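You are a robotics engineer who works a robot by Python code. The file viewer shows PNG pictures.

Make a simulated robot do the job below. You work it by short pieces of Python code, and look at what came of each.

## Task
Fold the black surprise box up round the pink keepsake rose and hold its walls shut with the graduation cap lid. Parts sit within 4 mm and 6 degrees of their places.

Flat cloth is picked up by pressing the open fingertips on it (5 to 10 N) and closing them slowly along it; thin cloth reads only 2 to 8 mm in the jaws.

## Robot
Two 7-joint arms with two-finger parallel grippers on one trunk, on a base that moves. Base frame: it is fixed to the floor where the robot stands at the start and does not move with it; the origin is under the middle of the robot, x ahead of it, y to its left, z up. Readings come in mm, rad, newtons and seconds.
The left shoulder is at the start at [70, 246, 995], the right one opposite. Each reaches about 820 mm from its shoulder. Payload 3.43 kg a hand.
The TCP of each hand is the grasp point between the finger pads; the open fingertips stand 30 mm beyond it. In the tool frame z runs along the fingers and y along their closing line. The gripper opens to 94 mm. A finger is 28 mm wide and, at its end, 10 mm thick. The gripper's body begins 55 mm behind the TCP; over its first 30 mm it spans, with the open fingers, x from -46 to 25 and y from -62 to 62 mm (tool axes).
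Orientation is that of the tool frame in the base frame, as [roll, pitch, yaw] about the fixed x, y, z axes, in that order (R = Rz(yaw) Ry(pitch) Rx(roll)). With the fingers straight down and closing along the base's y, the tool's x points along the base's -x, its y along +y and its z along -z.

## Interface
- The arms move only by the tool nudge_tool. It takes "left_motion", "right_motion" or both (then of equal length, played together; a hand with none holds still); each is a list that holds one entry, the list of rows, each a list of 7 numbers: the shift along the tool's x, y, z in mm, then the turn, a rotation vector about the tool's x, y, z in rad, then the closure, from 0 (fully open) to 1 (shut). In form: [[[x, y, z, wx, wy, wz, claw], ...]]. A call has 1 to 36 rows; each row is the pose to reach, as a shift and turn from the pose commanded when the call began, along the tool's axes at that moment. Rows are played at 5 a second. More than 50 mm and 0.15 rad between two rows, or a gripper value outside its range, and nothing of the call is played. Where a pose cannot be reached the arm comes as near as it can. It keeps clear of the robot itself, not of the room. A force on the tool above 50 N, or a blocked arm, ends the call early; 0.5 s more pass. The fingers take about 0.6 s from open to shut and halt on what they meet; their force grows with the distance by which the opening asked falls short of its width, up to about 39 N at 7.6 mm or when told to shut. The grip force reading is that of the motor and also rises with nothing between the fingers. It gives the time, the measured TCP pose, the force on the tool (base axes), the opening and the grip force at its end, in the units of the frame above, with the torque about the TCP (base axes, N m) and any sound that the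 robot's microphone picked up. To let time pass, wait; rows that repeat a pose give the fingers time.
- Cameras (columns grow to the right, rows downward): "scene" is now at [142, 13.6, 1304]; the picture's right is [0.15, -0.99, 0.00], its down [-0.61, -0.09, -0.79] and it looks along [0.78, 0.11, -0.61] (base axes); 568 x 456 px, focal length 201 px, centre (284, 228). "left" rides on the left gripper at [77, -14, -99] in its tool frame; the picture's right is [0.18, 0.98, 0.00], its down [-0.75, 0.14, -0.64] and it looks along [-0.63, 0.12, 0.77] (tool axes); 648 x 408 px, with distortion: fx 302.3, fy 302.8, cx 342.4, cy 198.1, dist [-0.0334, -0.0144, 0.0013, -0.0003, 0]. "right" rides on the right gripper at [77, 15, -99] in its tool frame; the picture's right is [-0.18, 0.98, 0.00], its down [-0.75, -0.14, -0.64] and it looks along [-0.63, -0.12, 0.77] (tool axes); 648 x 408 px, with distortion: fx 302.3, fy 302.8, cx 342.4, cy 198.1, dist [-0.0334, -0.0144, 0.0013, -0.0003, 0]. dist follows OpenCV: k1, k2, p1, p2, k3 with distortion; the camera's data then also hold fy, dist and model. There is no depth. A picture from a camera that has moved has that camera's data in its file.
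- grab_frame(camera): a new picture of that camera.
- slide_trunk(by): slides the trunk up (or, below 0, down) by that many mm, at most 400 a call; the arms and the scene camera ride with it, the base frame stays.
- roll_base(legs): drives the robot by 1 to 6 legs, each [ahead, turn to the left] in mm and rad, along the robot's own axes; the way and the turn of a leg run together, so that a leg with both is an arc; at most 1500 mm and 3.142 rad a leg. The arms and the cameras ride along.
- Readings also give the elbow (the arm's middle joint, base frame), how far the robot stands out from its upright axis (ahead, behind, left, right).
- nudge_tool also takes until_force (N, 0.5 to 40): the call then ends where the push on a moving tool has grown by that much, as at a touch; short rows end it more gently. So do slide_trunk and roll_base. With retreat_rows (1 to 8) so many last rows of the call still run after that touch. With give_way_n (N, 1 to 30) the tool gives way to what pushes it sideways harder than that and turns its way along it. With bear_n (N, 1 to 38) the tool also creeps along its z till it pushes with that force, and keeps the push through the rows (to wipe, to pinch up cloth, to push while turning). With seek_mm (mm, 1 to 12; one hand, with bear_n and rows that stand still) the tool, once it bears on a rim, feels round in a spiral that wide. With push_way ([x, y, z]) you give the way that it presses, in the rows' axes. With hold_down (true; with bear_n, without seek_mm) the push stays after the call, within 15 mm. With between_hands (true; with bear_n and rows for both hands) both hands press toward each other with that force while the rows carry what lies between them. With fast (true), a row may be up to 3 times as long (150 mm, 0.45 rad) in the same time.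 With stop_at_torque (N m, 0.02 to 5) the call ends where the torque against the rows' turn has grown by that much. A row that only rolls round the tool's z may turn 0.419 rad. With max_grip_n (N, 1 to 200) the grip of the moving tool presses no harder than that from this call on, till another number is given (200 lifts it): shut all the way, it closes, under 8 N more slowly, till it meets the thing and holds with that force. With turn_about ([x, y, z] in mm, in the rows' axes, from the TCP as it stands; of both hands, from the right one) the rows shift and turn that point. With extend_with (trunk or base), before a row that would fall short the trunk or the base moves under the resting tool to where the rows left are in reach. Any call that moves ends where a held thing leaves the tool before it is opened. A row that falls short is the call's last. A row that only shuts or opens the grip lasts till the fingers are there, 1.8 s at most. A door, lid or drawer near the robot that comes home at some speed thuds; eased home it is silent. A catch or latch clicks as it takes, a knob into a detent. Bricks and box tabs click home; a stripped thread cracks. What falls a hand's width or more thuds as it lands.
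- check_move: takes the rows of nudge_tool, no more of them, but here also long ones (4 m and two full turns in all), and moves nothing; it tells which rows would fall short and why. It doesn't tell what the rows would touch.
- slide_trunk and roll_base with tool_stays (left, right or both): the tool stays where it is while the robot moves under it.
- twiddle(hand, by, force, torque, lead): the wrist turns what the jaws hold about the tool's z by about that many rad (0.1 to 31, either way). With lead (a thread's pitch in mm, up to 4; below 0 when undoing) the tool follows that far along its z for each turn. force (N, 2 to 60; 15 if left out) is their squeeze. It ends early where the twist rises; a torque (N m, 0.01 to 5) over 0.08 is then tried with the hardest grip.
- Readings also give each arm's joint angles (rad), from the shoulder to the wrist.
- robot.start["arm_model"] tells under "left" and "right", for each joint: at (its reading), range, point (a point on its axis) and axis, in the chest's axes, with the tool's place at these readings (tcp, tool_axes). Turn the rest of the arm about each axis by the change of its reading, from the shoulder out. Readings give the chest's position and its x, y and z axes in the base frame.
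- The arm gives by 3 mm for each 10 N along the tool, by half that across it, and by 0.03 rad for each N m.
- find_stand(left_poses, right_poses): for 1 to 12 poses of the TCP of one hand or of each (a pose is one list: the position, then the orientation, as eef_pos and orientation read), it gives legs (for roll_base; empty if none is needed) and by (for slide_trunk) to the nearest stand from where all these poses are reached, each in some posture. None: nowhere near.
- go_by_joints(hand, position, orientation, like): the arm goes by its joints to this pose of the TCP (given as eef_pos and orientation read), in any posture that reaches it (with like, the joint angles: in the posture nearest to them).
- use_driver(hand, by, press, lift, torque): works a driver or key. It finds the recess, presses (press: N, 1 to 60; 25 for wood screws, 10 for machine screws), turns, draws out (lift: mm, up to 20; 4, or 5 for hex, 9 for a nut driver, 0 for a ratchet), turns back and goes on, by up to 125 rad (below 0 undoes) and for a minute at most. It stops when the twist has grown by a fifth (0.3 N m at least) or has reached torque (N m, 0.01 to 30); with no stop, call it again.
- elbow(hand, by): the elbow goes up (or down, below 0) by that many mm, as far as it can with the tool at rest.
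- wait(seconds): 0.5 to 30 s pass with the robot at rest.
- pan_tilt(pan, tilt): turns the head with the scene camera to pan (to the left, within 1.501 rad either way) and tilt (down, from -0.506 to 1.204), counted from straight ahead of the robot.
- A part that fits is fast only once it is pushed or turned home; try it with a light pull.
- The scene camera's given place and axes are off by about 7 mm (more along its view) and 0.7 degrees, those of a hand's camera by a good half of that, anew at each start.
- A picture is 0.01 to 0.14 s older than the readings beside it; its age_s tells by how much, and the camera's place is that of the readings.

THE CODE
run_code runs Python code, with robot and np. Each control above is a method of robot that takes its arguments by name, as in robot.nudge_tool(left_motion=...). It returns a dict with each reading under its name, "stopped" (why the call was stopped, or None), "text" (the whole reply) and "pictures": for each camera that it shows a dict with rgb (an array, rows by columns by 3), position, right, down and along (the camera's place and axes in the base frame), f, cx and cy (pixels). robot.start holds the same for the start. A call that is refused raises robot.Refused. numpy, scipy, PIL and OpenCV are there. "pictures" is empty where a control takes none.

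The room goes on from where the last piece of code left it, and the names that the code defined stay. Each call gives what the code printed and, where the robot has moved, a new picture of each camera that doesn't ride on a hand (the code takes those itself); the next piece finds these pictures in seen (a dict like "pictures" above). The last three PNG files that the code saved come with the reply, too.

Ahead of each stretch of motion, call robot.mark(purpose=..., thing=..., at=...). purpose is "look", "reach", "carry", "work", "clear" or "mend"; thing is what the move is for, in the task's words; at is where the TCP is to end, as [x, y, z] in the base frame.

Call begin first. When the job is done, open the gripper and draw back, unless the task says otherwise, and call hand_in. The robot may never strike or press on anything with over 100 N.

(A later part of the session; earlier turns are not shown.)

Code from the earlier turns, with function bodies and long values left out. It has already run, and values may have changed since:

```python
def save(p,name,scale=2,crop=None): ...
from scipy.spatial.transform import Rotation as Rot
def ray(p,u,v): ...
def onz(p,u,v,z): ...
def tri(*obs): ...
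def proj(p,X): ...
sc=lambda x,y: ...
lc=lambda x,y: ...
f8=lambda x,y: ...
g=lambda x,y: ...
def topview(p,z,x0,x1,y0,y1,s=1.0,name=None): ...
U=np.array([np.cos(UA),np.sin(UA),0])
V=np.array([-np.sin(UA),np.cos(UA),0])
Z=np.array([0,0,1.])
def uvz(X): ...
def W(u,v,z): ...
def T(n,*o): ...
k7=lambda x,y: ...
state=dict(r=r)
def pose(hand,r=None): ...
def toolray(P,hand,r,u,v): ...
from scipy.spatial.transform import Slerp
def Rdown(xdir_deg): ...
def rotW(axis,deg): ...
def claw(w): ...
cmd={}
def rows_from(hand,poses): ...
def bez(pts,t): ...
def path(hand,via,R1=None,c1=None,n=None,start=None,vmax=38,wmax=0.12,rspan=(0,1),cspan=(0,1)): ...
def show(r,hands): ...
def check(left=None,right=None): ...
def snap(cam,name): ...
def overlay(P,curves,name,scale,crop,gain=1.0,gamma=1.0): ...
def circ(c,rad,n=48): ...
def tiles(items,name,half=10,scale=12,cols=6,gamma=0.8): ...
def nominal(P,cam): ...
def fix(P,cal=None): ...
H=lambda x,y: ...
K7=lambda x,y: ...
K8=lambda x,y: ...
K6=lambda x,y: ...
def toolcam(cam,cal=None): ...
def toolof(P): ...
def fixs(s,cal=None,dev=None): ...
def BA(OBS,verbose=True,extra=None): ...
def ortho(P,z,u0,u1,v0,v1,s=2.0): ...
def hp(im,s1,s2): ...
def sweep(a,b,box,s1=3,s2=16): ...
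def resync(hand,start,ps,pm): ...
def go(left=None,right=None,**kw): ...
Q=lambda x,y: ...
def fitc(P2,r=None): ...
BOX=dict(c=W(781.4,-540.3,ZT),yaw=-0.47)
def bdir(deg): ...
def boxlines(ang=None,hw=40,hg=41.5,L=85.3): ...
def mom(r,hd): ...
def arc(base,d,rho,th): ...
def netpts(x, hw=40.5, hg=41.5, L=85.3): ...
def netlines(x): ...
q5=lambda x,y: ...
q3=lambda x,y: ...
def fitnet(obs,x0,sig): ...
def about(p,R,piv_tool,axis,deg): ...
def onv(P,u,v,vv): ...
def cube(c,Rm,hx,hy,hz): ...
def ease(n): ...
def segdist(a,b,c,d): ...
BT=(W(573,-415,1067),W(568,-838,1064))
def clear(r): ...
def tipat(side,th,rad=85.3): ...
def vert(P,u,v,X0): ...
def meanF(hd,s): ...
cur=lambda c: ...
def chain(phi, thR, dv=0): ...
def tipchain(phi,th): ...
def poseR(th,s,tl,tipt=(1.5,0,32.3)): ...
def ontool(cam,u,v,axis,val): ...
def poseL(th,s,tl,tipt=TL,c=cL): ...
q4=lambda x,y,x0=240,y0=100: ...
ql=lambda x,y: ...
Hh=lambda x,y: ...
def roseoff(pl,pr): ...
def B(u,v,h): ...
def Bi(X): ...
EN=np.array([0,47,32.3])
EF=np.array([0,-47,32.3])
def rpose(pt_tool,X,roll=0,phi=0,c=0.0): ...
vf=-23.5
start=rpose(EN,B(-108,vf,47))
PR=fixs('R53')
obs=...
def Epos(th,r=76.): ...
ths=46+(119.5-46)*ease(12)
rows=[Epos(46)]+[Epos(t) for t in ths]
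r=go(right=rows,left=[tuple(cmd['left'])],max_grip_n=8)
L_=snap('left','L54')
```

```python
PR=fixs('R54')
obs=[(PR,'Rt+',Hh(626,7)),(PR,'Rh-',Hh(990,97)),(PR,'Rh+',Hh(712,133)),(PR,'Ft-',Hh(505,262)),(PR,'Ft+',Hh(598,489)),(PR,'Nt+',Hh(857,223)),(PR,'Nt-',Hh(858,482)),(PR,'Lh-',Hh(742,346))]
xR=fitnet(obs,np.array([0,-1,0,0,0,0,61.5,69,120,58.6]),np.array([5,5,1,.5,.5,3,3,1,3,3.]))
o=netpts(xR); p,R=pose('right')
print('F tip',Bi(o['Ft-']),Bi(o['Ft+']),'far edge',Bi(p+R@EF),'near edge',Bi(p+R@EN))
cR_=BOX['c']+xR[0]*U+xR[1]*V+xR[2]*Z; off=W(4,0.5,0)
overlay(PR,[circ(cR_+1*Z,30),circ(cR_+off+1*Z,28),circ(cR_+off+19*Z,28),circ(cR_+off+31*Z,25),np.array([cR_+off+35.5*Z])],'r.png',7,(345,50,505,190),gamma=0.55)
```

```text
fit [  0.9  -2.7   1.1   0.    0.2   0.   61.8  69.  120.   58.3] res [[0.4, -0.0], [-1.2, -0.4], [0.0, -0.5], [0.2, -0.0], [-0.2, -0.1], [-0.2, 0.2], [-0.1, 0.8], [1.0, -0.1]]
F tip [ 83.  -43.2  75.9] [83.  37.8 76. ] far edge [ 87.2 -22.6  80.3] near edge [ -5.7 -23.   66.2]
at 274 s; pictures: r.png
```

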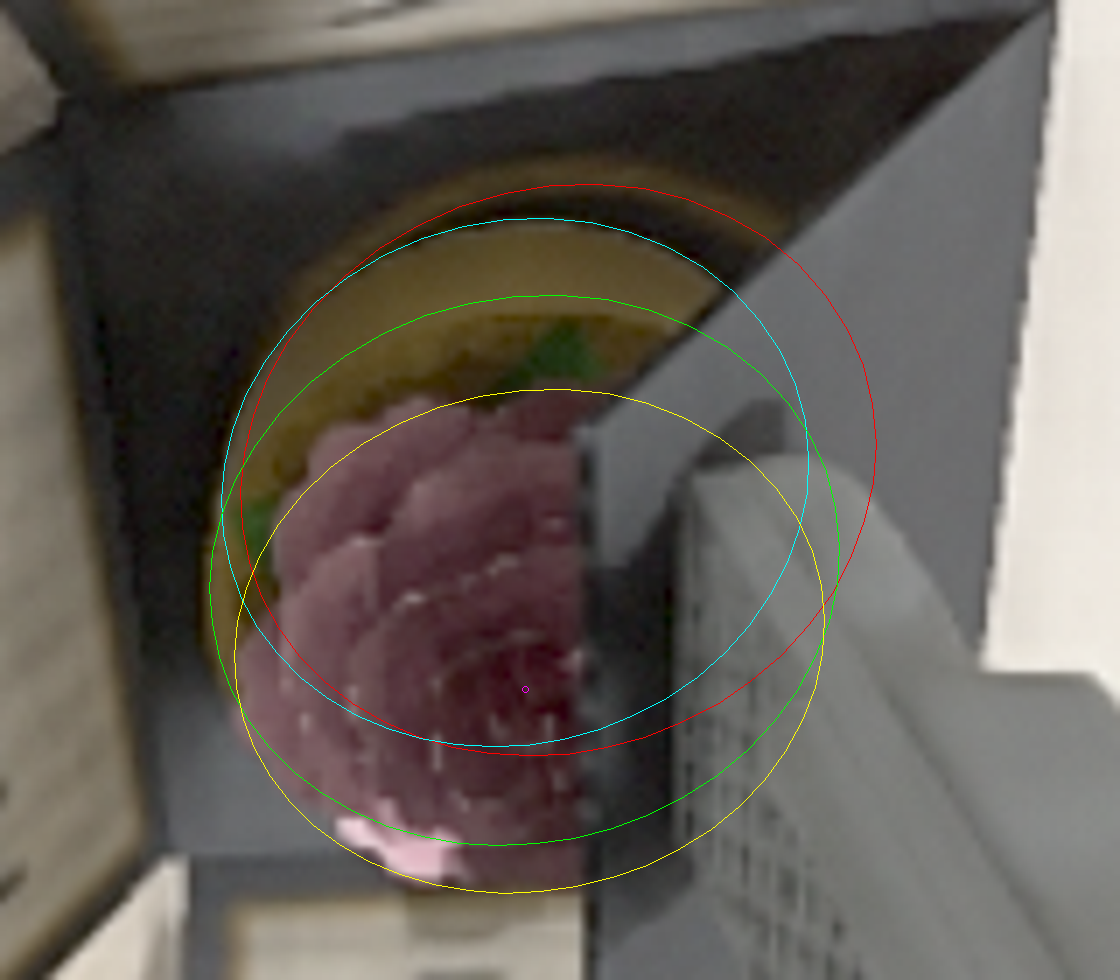

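```python
BOX['c']=BOX['c']+0.9*U-2.7*V
p0,R0,_=cmd['right']; E0=p0+R0@EN
e0=Bi(E0); print(e0)
vf=-22.5
rows=[rpose(EN,B(e0[0]+0.3,e0[1],e0[2]),ro) for ro in (6.5,3,0.5)]
def Fpos(th,r=74.):
    a=np.deg2rad(th)
    if th<90:
        e=np.interp(th,[62,90],[9,11.3]); u=41.5+85.3*np.cos(a)+0.5; h=85.3*np.sin(a)-e
    else:
        u=41.5+r*np.cos(a)+0.5*np.sin(a); h=r*np.sin(a)-0.5*np.cos(a)
    return rpose(EF,B(u+1.0,vf,h),0)
ths=[62,68,76,85,94,102,109,114,117,118]
rows+=[Fpos(t) for t in ths]
for p,R,c in rows: print(Bi(p+R@EN),Bi(p+R@EF))
robot.mark(purpose='work',thing='far wall of the black surprise box',at=rows[-1][0].tolist())
r=go(right=rows); clear(r); print(uvz(r['left_contact_force']))
R_=snap('right','R55'); L_=snap('left','L55')
overlay(fixs('R55'),netlines(np.array([0,0,0,0,0,0,118,69,60,58.6])),'r.png',2,(0,0,648,408),gamma=0.8); save(L_,'l.png',2)
```

```text
[ -5.4 -20.8  66.4]
[ -5.1 -20.8  66.4] [ 88.3 -20.8  77. ]
[ -5.1 -20.8  66.4] [ 88.8 -20.8  71.3]
[ -5.1 -20.8  66.4] [ 88.9 -20.8  67.2]
[-11.  -22.5  66.3] [ 83.  -22.5  66.3]
[-19.  -22.5  69.6] [ 75.  -22.5  69.6]
[-30.4 -22.5  72.6] [ 63.6 -22.5  72.6]
[-43.6 -22.5  74.1] [ 50.4 -22.5  74.1]
[-56.2 -22.5  73.9] [ 37.8 -22.5  73.9]
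[-66.4 -22.5  72.5] [ 27.6 -22.5  72.5]
[-75.1 -22.5  70.1] [ 18.9 -22.5  70.1]
[-81.1 -22.5  67.8] [ 12.9 -22.5  67.8]
[-84.6 -22.5  66.2] [  9.4 -22.5  66.2]
[-85.8 -22.5  65.6] [  8.2 -22.5  65.6]
right uvz [ 731.2 -508.2  895.3] err [-0.9 -0.4 -0.1] rot err [-0.11 -0.04  0.31] F [ 0.2 -0.1 -0.1] w 94.0 gf 0.1 elb [ 601.  -771.8 1249.2] q [1.824, 0.328, 0.976, 1.679, -1.016, -1.237, -0.012]
stopped None ["right joints allow a turn about the tool's z of: [3.84, -3.142]"] chest z 1192.5 t 277.3
left board clearance (axis): upper 319.0 fore 206.0 hand 208.0
right board clearance (axis): upper 174.0 fore 138.0 hand 159.0
[-0.5 -0.6  1.1]
at 277 s; pictures: scene, r.png, l.png
```

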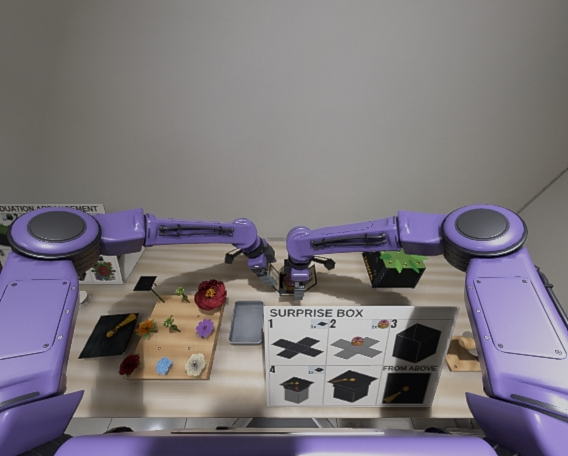

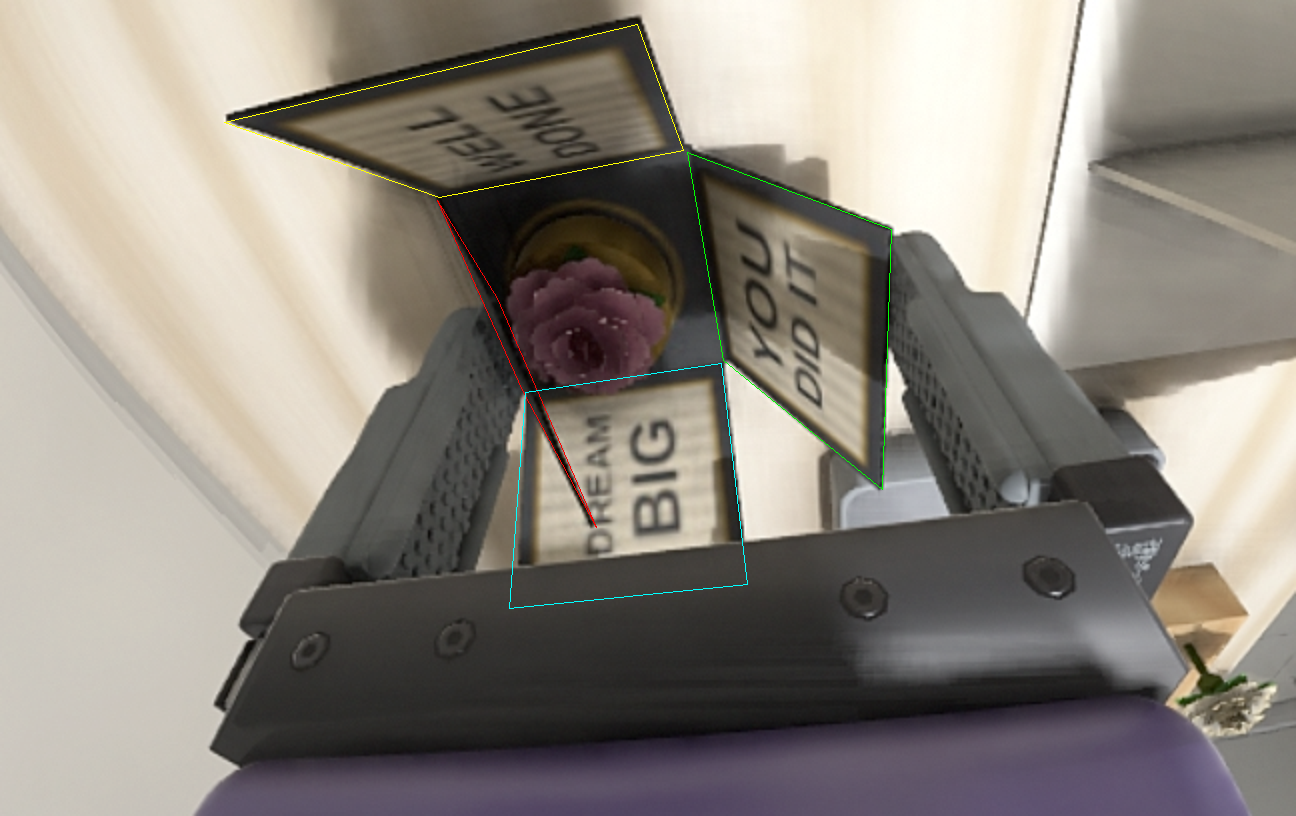

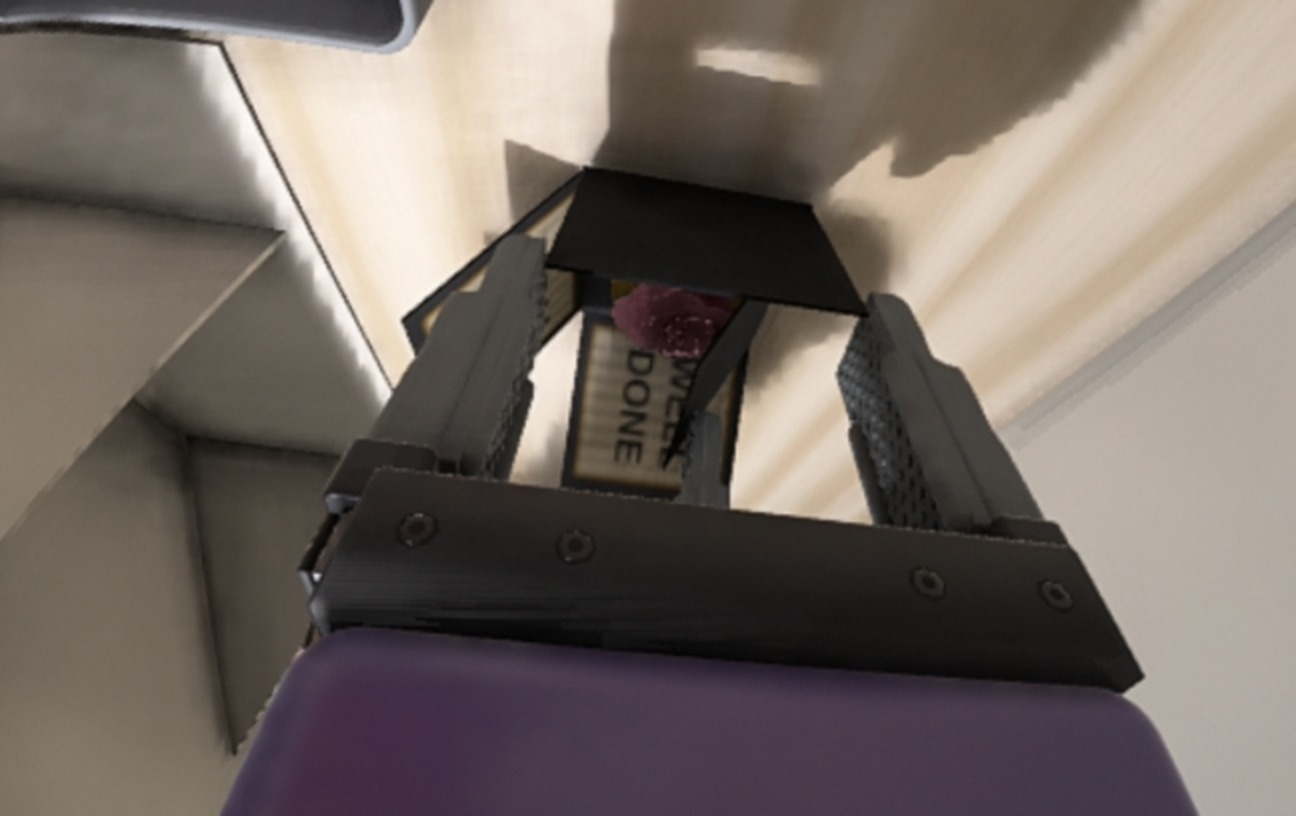

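```python
PR=fixs('R55')
obs=[(PR,'Rt+',Hh(225,118)),(PR,'Rt-',Hh(640,15)),(PR,'Rh-',Hh(686,146)),(PR,'Rh+',Hh(441,195)),(PR,'Ft+',Hh(592,528)),(PR,'Nt+',Hh(893,228)),(PR,'Nt-',Hh(884,491)),(PR,'Lh+',Hh(724,361))]
xR=fitnet(obs,np.array([0,-1,0,0,0,0,118,69,60,58.6]),np.array([5,5,1,.5,.5,3,3,1,3,3.]))
cR_=BOX['c']+xR[0]*U+xR[1]*V+xR[2]*Z; off=W(0,0,0)
overlay(PR,[circ(cR_+1*Z,31.5),circ(cR_+off+1*Z,28),circ(cR_+off+19*Z,28),circ(cR_+off+31*Z,25),np.array([cR_+off+35.5*Z])],'r.png',8,(230,85,370,205),gamma=0.55)
overlay(PR,[],'r2.png',8,(230,85,370,205),gamma=0.55)
```

```text
fit [ -1.2  -1.    0.3  -0.1   0.2   0.2 116.5  69.   60.8  58.4] res [[-0.3, -0.6], [-0.1, 0.6], [0.3, 0.3], [0.0, -0.2], [0.4, 0.8], [-0.2, -0.2], [-0.3, -0.7], [0.4, 0.0]]
at 277 s; pictures: r.png, r2.png
```

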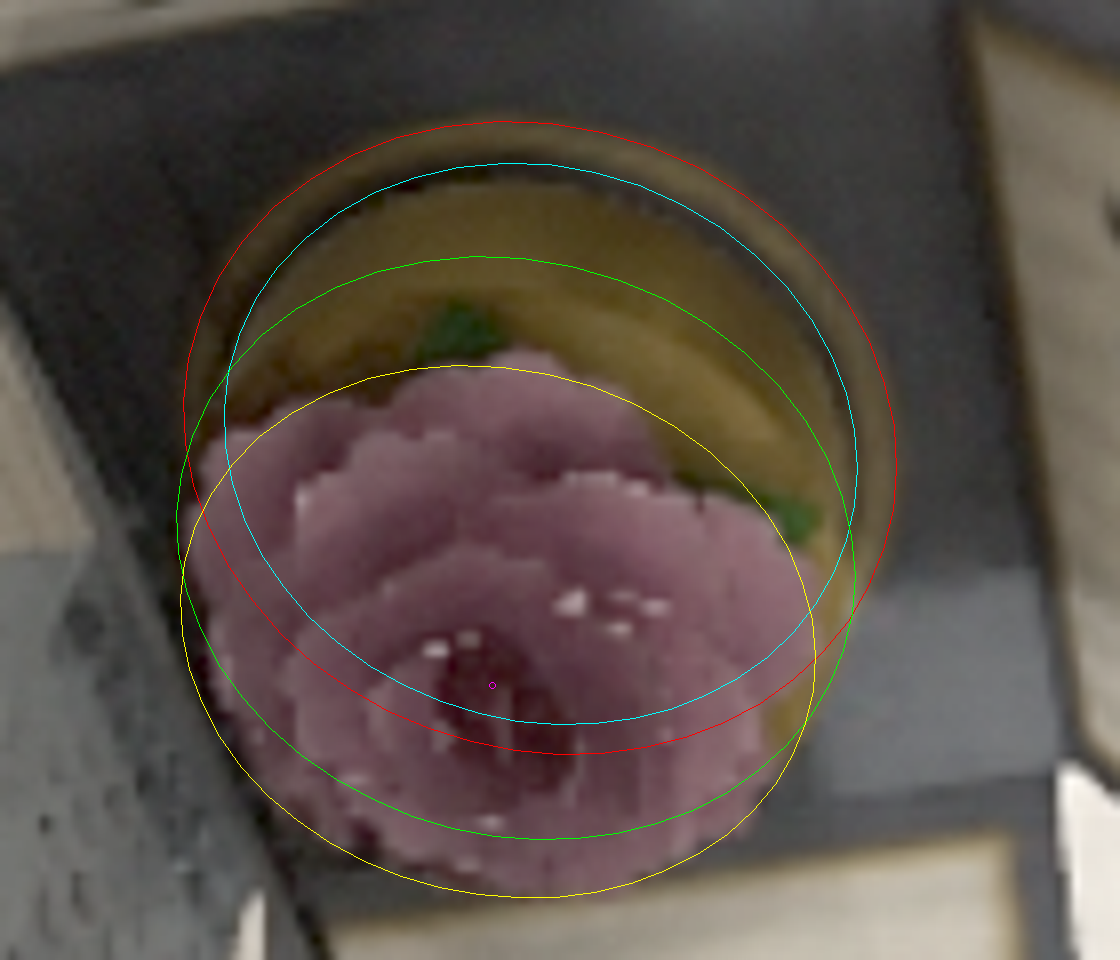

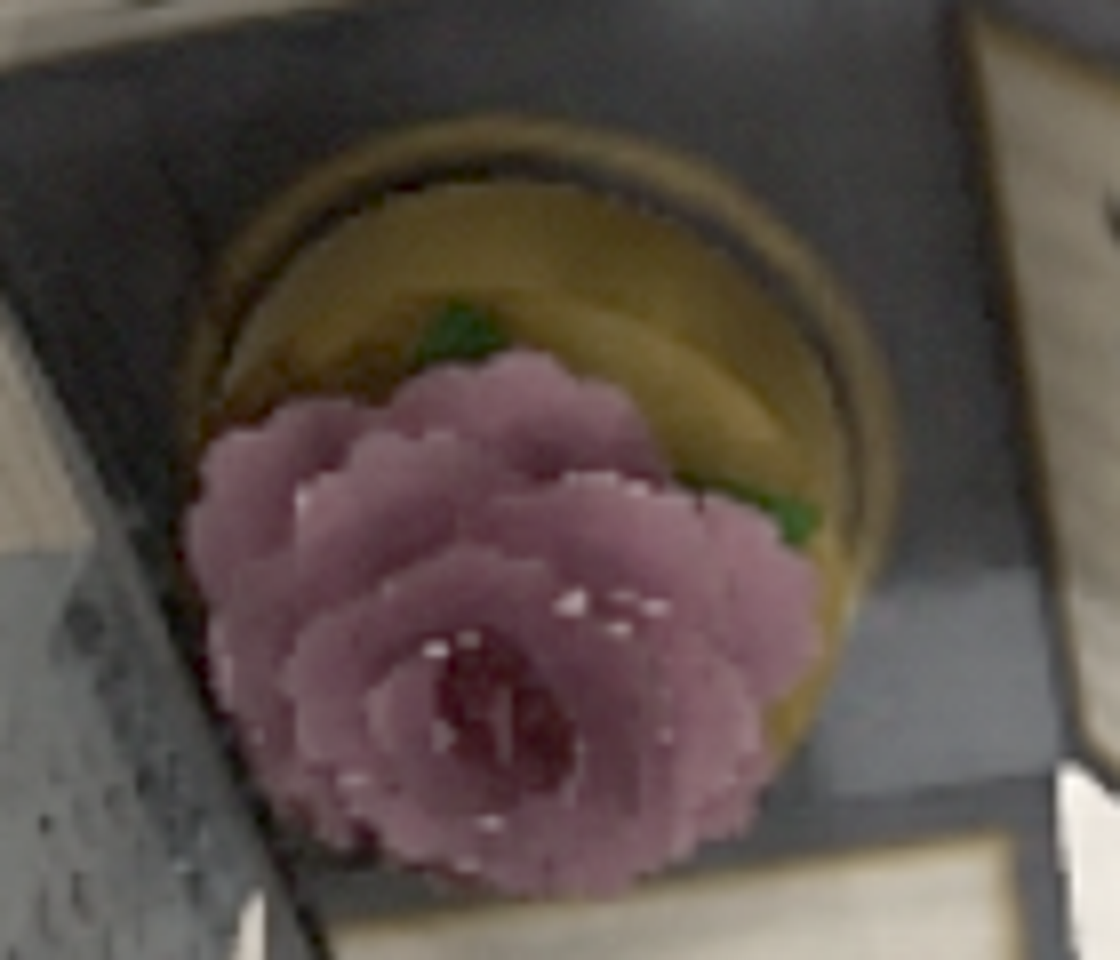

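```python
BOX['c']=BOX['c']-1.2*U-1.0*V
TC=(0,0,32.3)
def side(a,h,phi,u=0.9,c=0.0): return rpose(TC,B(u,-41.5+a,h),0,phi,c)
p0,R0,_=cmd['right']; t0=Bi(p0+R0@np.array(TC)); print(t0)
key=[(-36,20,67,0),(-29,20,70,0),(-19,20,72.5,1),(-9,20,73.5,4),(-2,19.5,73.5,9),(0.9,19,73,15.5),(0.9,18,72,22.5),(0.9,17,71,29.5),(0.9,16,70,36.5),(0.9,15,68.5,43),(0.9,14,67,49),(0.9,13,65,53.5),(0.9,12.5,64,56)]
rows=[side(a,h,ph,u) for u,a,h,ph in key]
rest=[side(8,45,56.5),side(2.5,26,56.5),side(29,32,56.5)]
print(check(right=rows+rest))
robot.mark(purpose='work',thing='near and far walls of the black surprise box',at=rows[-1][0].tolist())
r=go(right=rows); clear(r); print(uvz(r['left_contact_force']))
R_=snap('right','R56'); L_=snap('left','L56'); S=snap('scene','S56')
overlay(fixs('R56'),netlines(np.array([0,0,0,0,0,0,86.5,67,86.5,58.6])),'r.png',2,(0,0,648,408),gamma=0.8); save(L_,'l.png',2); save(S,'s.png',5,(220,190,460,340))
```

```text
[-37.6 -21.5  65.6]
every row is in reach
right uvz [ 771.6 -541.1  881.3] err [1.3 1.3 1.7] rot err [-0.11 -0.29 -0.19] F [-0.4  0.3 -0.5] w 94.0 gf 0.1 elb [ 525.8 -893.6 1115.2] q [1.19, 0.827, 1.497, 1.539, -0.534, -0.86, -1.23]
stopped None ["right joints allow a turn about the tool's z of: [5.236, -2.094]", 'the right forearm leant on something, up to 42 N', 'hardest press of base, trunk or arm so far: 42 N'] chest z 1194.9 t 280.4
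left board clearance (axis): upper 319.0 fore 205.0 hand 207.0
right board clearance (axis): upper 87.0 fore 28.0 hand 214.0
[-0.  -0.2  0.5]
at 280 s; hardest press of base, trunk or arm so far: 42 N; pictures: scene, r.png, l.png, s.png
```

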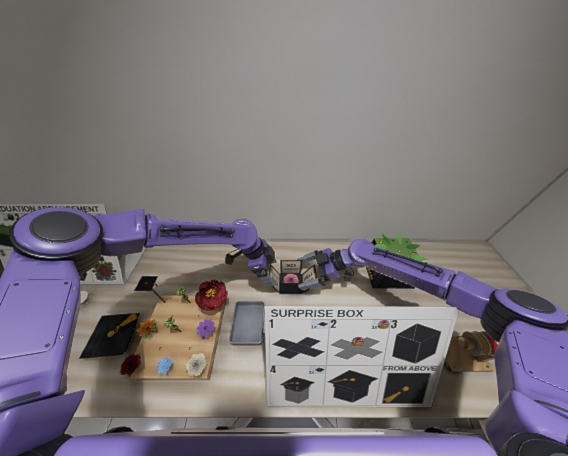

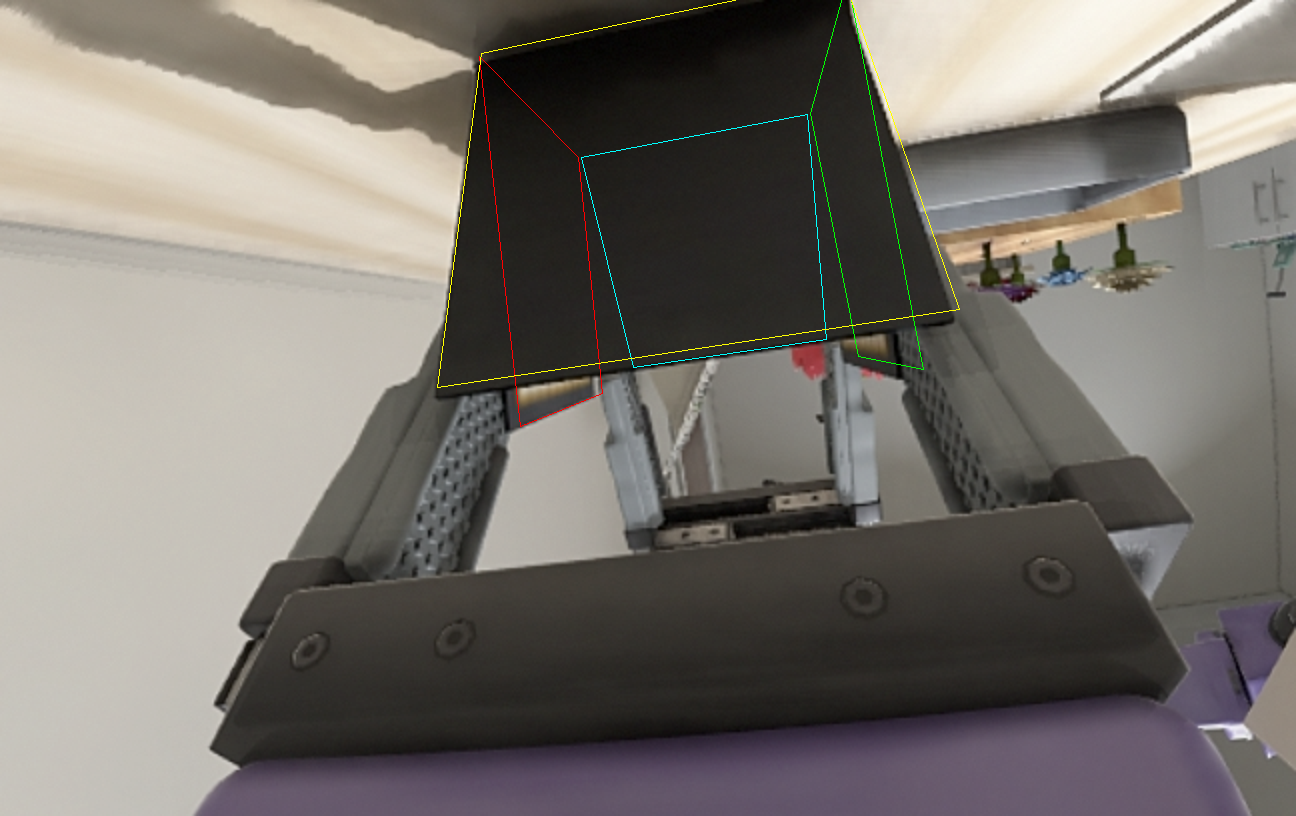

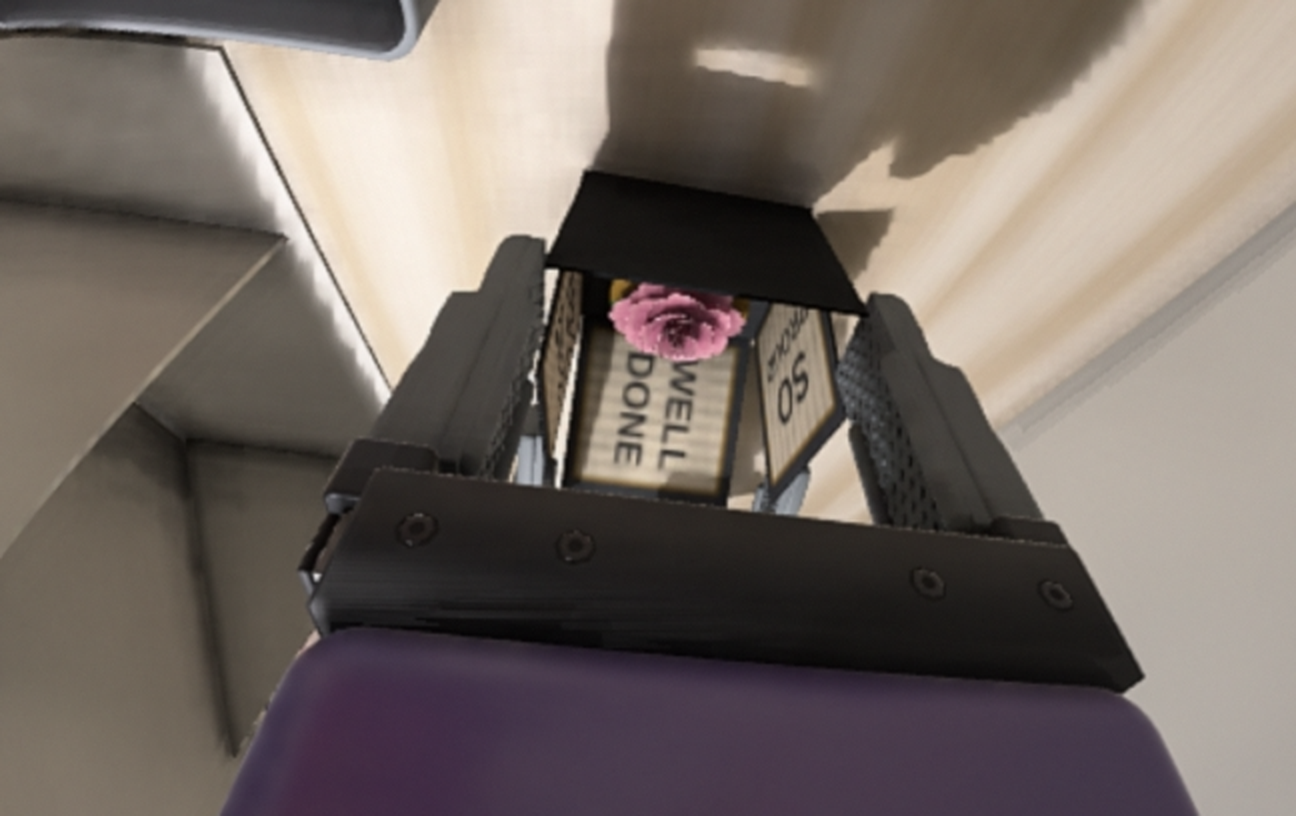

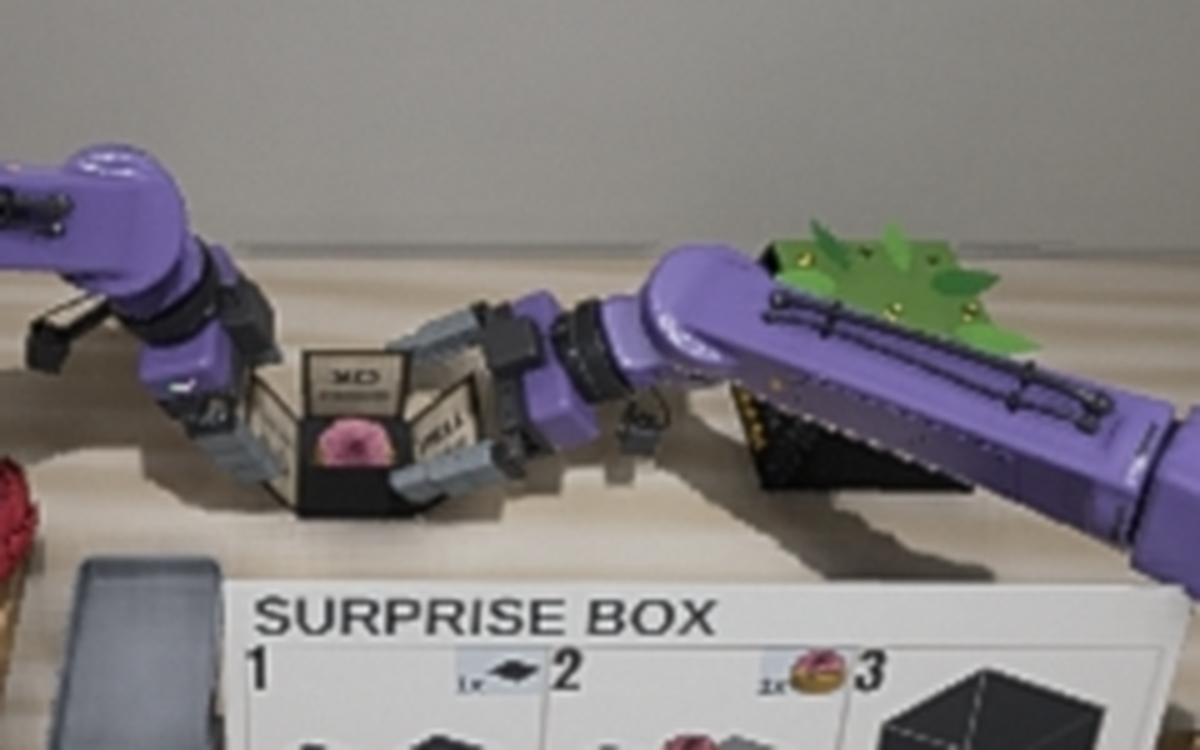

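```python
robot.mark(purpose='mend',thing='right forearm off the instruction board',at=cmd['right'][0].tolist())
r=robot.elbow(hand='right',by=130); state['r']=r
show(r,['left','right']); clear(r)
R_=snap('right','R57'); L_=snap('left','L57'); S=snap('scene','S57')
overlay(fixs('R57'),netlines(np.array([0,0,0,0,0,0,86.5,67,86.5,58.6])),'r.png',2,(0,0,648,408),gamma=0.8); save(L_,'l.png',2); save(S,'s.png',2)
```

```text
left uvz [ 770.7 -412.4  902.2] err [ 1.5  0.2 -0.6] rot err [-0.07 -0.01  0.24] F [-0.4  0.3 -0.3] w 81.1 gf 4.7 elb [ 600.4 -110.  1242.7] q [1.833, 0.428, 0.923, 1.606, -0.819, -0.885, -0.478]
right uvz [ 771.3 -541.7  880. ] err [1.  0.8 0.4] rot err [-0.33  0.15  0.25] F [-0.   0.1  0.9] w 94.0 gf 0.1 elb [ 581.  -825.8 1231.7] q [1.829, 0.506, 0.539, 1.545, 0.672, -0.777, -2.033]
stopped None ['the right forearm leant on something, up to 40 N', 'hardest press of base, trunk or arm so far: 42 N'] chest z 1189.7 t 282.1
left board clearance (axis): upper 316.0 fore 205.0 hand 207.0
right board clearance (axis): upper 163.0 fore 112.0 hand 216.0
at 282 s; hardest press of base, trunk or arm so far: 42 N; pictures: scene, r.png, l.png, s.png
```

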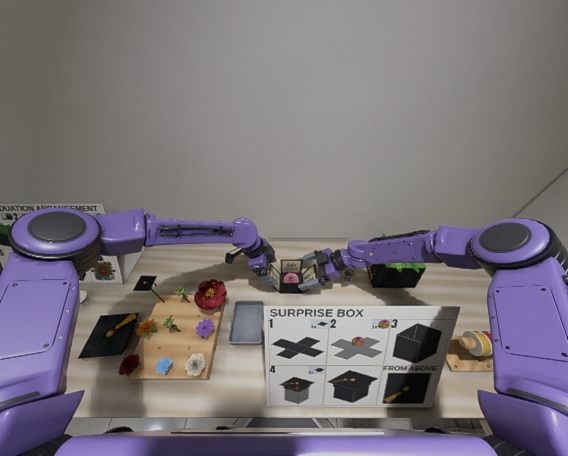

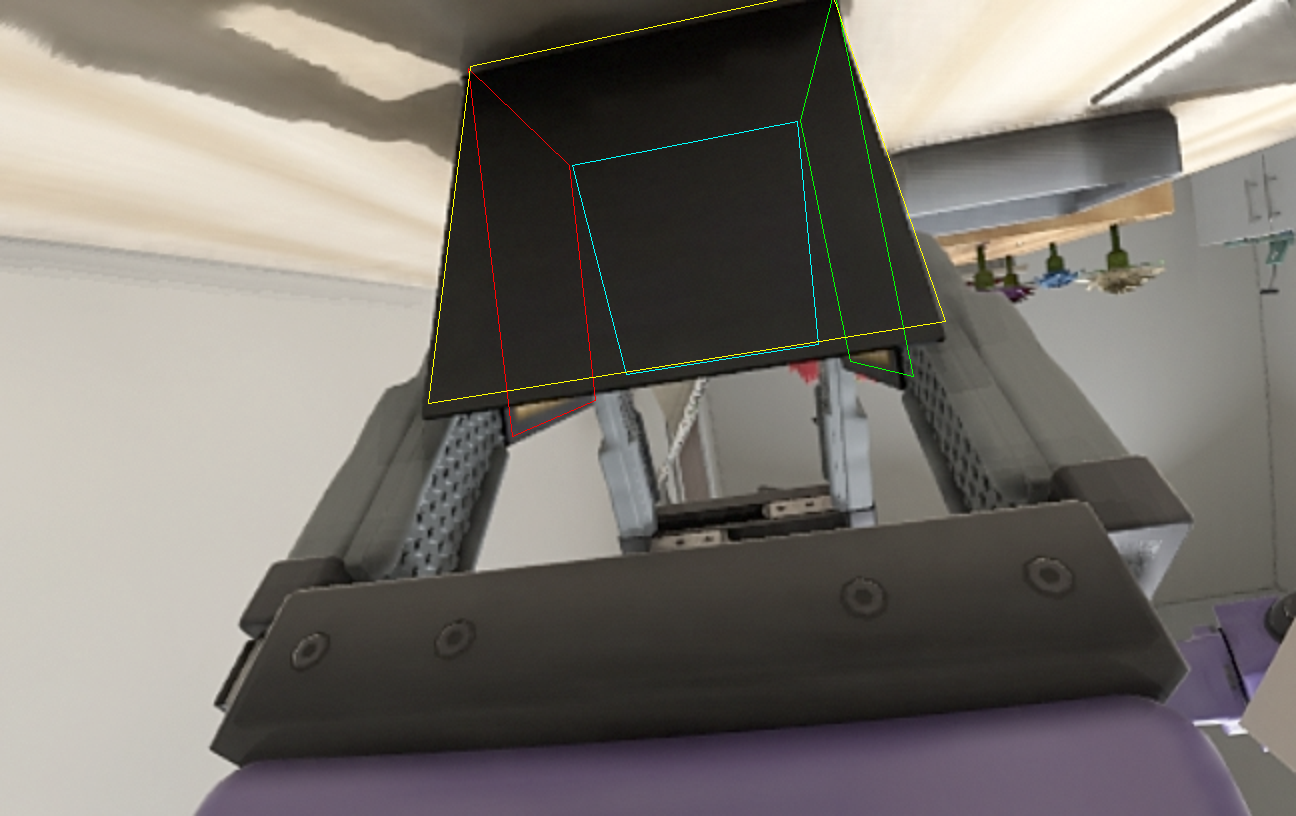

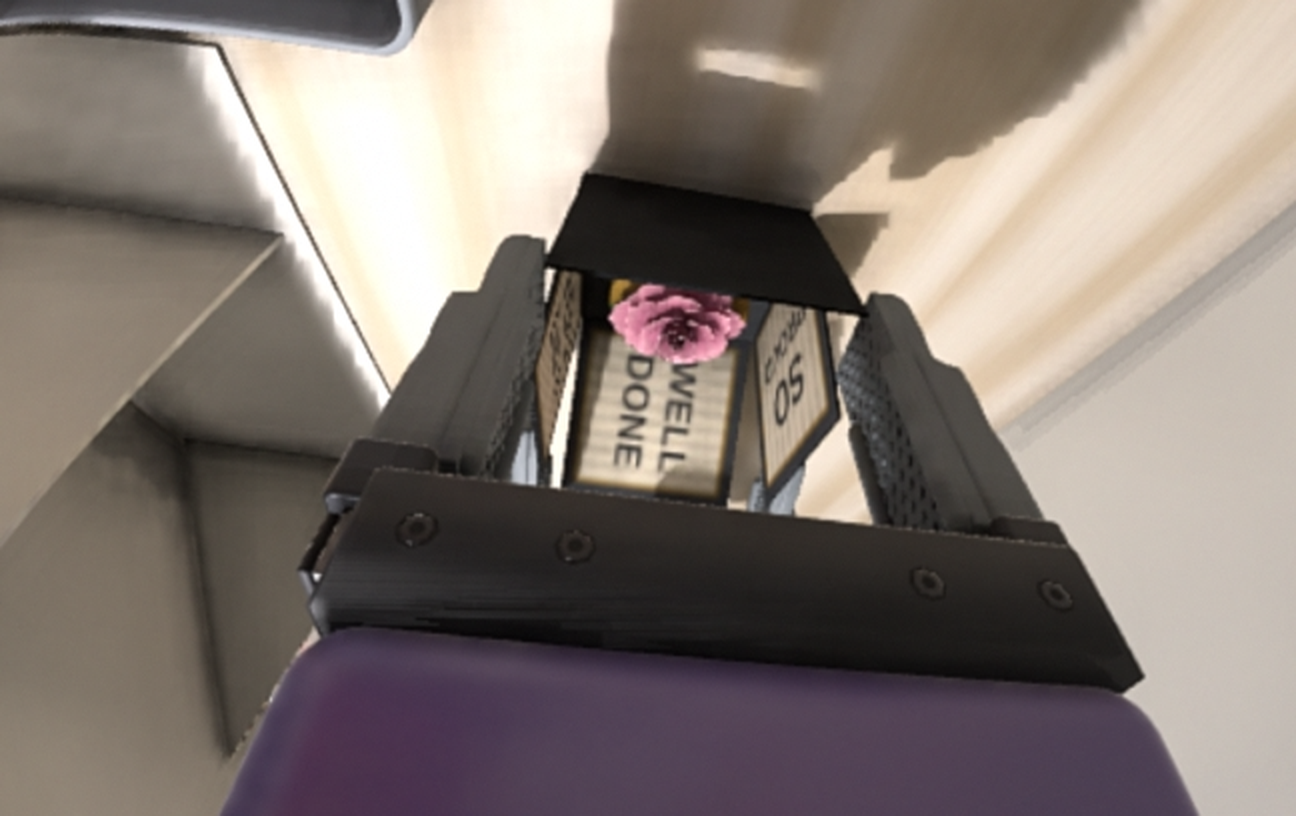

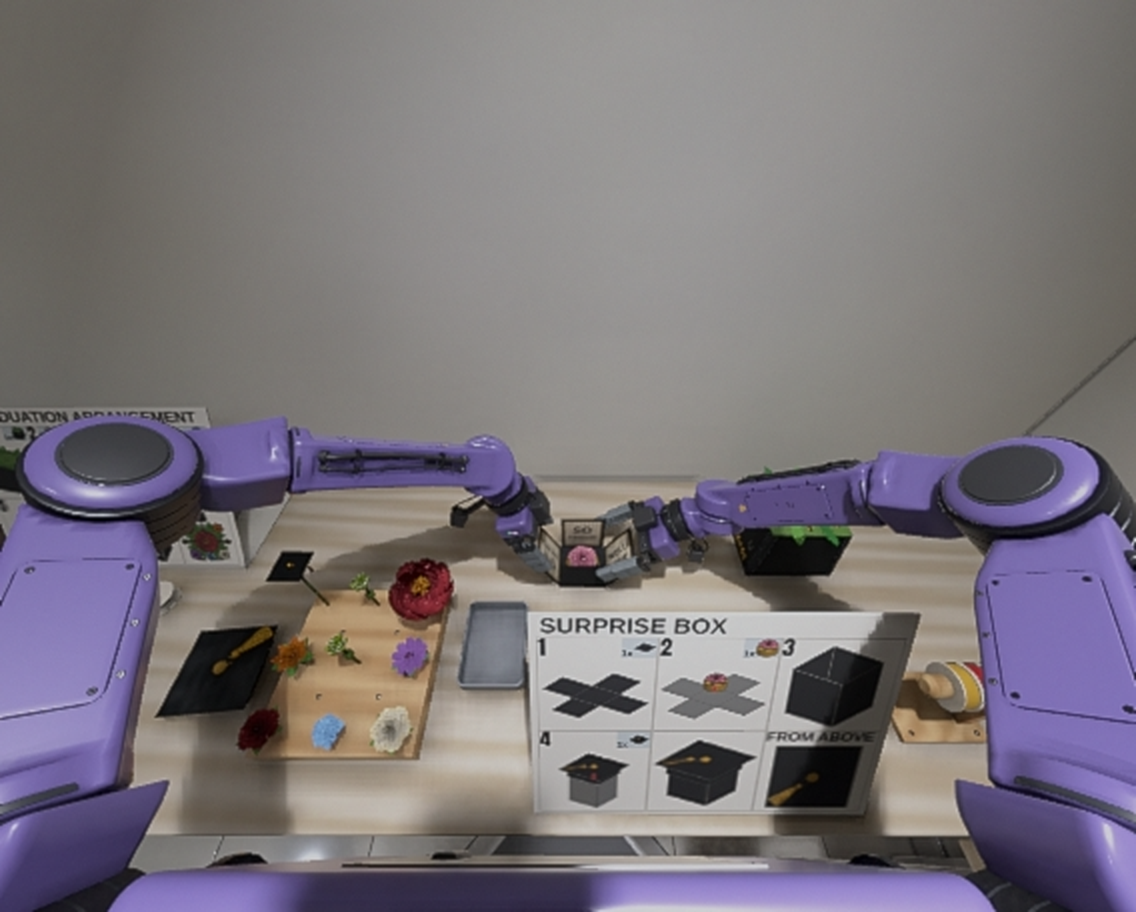

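```python
AM=robot.start['arm_model']
def fk(hd,q,r):
    m=AM[hd]; Rm=np.eye(3); t=np.zeros(3); pts=[]; axs=[]
    for a0,pt,ax,qq in zip(m['at'],m['point'],m['axis'],q):
        pt=np.array(pt); ax=np.array(ax)/np.linalg.norm(ax)
        pts.append(Rm@pt+t); axs.append(Rm@ax)
        Rj=Rot.from_rotvec(ax*(qq-a0)).as_matrix(); t=t+Rm@(pt-Rj@pt); Rm=Rm@Rj
    ch=np.array(r['chest position']); A=np.array(r['chest axes']).T
    return ch+A@(Rm@np.array(m['tcp'])+t), A@Rm@np.array(m['tool_axes']).T, np.array([ch+A@p for p in pts]), np.array([A@a for a in axs])
def iksim(hd,q,poses,r,k=0.0,qh=None,Wt=None,sub=4):
    q=np.array(q,float); out=[]; Wi=np.diag(1/np.array(Wt if Wt is not None else np.ones(7)))
    pp,RR_=fk(hd,q,r)[:2]
    for p,R,c in poses:
        sl=Slerp([0,1],Rot.from_matrix([RR_,R]))
        for s in range(1,sub+1):
            pt=pp+(p-pp)*s/sub; Rt=sl(s/sub).as_matrix()
            for it in range(3):
                P,Rc,pts,axs=fk(hd,q,r); J=np.vstack([np.cross(axs,P-pts).T/1000,axs.T])
                e=np.r_[(pt-P)/1000,Rot.from_matrix(Rt@Rc.T).as_rotvec()]
                Jp=Wi@J.T@np.linalg.inv(J@Wi@J.T+1e-6*np.eye(6)); dq=Jp@e
                if it==0 and k: dq+=k/sub*(np.eye(7)-Jp@J)@(np.array(qh)-q)
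                q=q+dq
        pp,RR_=p,R; out.append((q.copy(),fk(hd,q,r)[2]))
    return out
r=state['r']
P,Rc,pts,axs=fk('right',r['right_joint angles'],r); print(uvz(P),uvz(r['right_eef_pos']),uvz(pts[3]),uvz(pts[5]),np.rad2deg(Rot.from_matrix(Rc@pose('right')[1].T).magnitude()))
q0=[1.824,0.328,0.976,1.679,-1.016,-1.237,-0.012]
rows=[side(a,h,ph,u) for u,a,h,ph in key]
mid=np.mean(AM['right']['range'],1); print(AM['right']['range'],AM['right']['at'])
print('real',[1.19,0.827,1.497,1.539,-0.534,-0.86,-1.23])
for k,qh in((0,None),(0.05,mid),(0.2,mid),(0.05,AM['right']['at'])):
    q,pts=iksim('right',q0,rows,r,k,qh)[-1]; print(k,q.round(2),uvz(pts[3]))
```

```text
[ 769.8 -540.7  877.8] [ 771.3 -541.7  880. ] [ 582.6 -827.1 1231.9] [ 769.5 -697.9  984.7] 0.09475015240952071
[[-1.15192, 2.96706], [-0.40143, 2.56563], [-2.56563, 2.56563], [0.03491, 2.51327], [-2.86234, 2.86234], [-2.86234, 2.86234], [-3.00197, 3.00197]] [2.92011, 0.65642, 0.721, 1.99177, -0.09425, -1.75964, 1.36188]
real [1.19, 0.827, 1.497, 1.539, -0.534, -0.86, -1.23]
0 [ 1.18  0.84  1.52  1.55 -0.55 -0.87 -1.21] [ 522.7 -894.4 1106. ]
0.05 [ 1.32  0.82  1.33  1.55 -0.4  -0.81 -1.33] [ 533.1 -892.  1128.7]
0.2 [ 1.42  0.8   1.19  1.55 -0.26 -0.77 -1.43] [ 540.9 -888.  1145.7]
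0.05 [ 1.23  0.83  1.45  1.55 -0.49 -0.85 -1.26] [ 526.6 -893.9 1114.5]
at 282 s; hardest press of base, trunk or arm so far: 42 N; pictures: none, as the robot has not moved
```

```python
def pred(hd,poses,every=1):
    r=state['r']; o=iksim(hd,r[hd+'_joint angles'],poses,r); rg=np.array(AM[hd]['range'])
    for i,((q,pts),(p,R,c)) in enumerate(zip(o,poses)):
        if i%every==0 or i==len(poses)-1:
            print(i,'elb',uvz(pts[3]),'wr',uvz(pts[5]),'board',segdist(pts[1],pts[3],*BT),segdist(pts[3],pts[5],*BT),segdist(pts[5],p,*BT),'lim',np.minimum(q-rg[:,0],rg[:,1]-q).min().round(2),q.round(2))
pred('right',[side(8,45,56.5),side(2.5,26,56.5),side(29,32,56.5)])
PR=fixs('R57'); PL=fixs('L57')
overlay(PR,netlines(np.array([0,0,0,0,0,0,86.5,67,86.5,58.6])),'r.png',4,(200,0,490,240),gamma=0.5)
overlay(PL,netlines(np.array([-2.5,-3.5,0,0,0,0,86.5,67,86.5,58.6])),'l.png',5,(250,70,450,270),gamma=0.6)
```

```text
0 elb [ 583.3 -829.9 1216.2] wr [ 768.6 -705.6  965.2] board 150.0 102.0 223.0 lim 0.92 [ 1.77  0.52  0.55  1.51  0.68 -0.79 -2.07]
1 elb [ 584.9 -828.8 1201.5] wr [ 768.6 -711.1  946.2] board 136.0 93.0 232.0 lim 0.91 [ 1.71  0.51  0.56  1.46  0.68 -0.8  -2.1 ]
2 elb [ 590.4 -816.9 1204.1] wr [ 768.8 -684.6  952.2] board 138.0 98.0 229.0 lim 0.87 [ 1.72  0.47  0.59  1.47  0.69 -0.75 -2.09]
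at 282 s; hardest press of base, trunk or arm so far: 42 N; pictures: r.png, l.png
```

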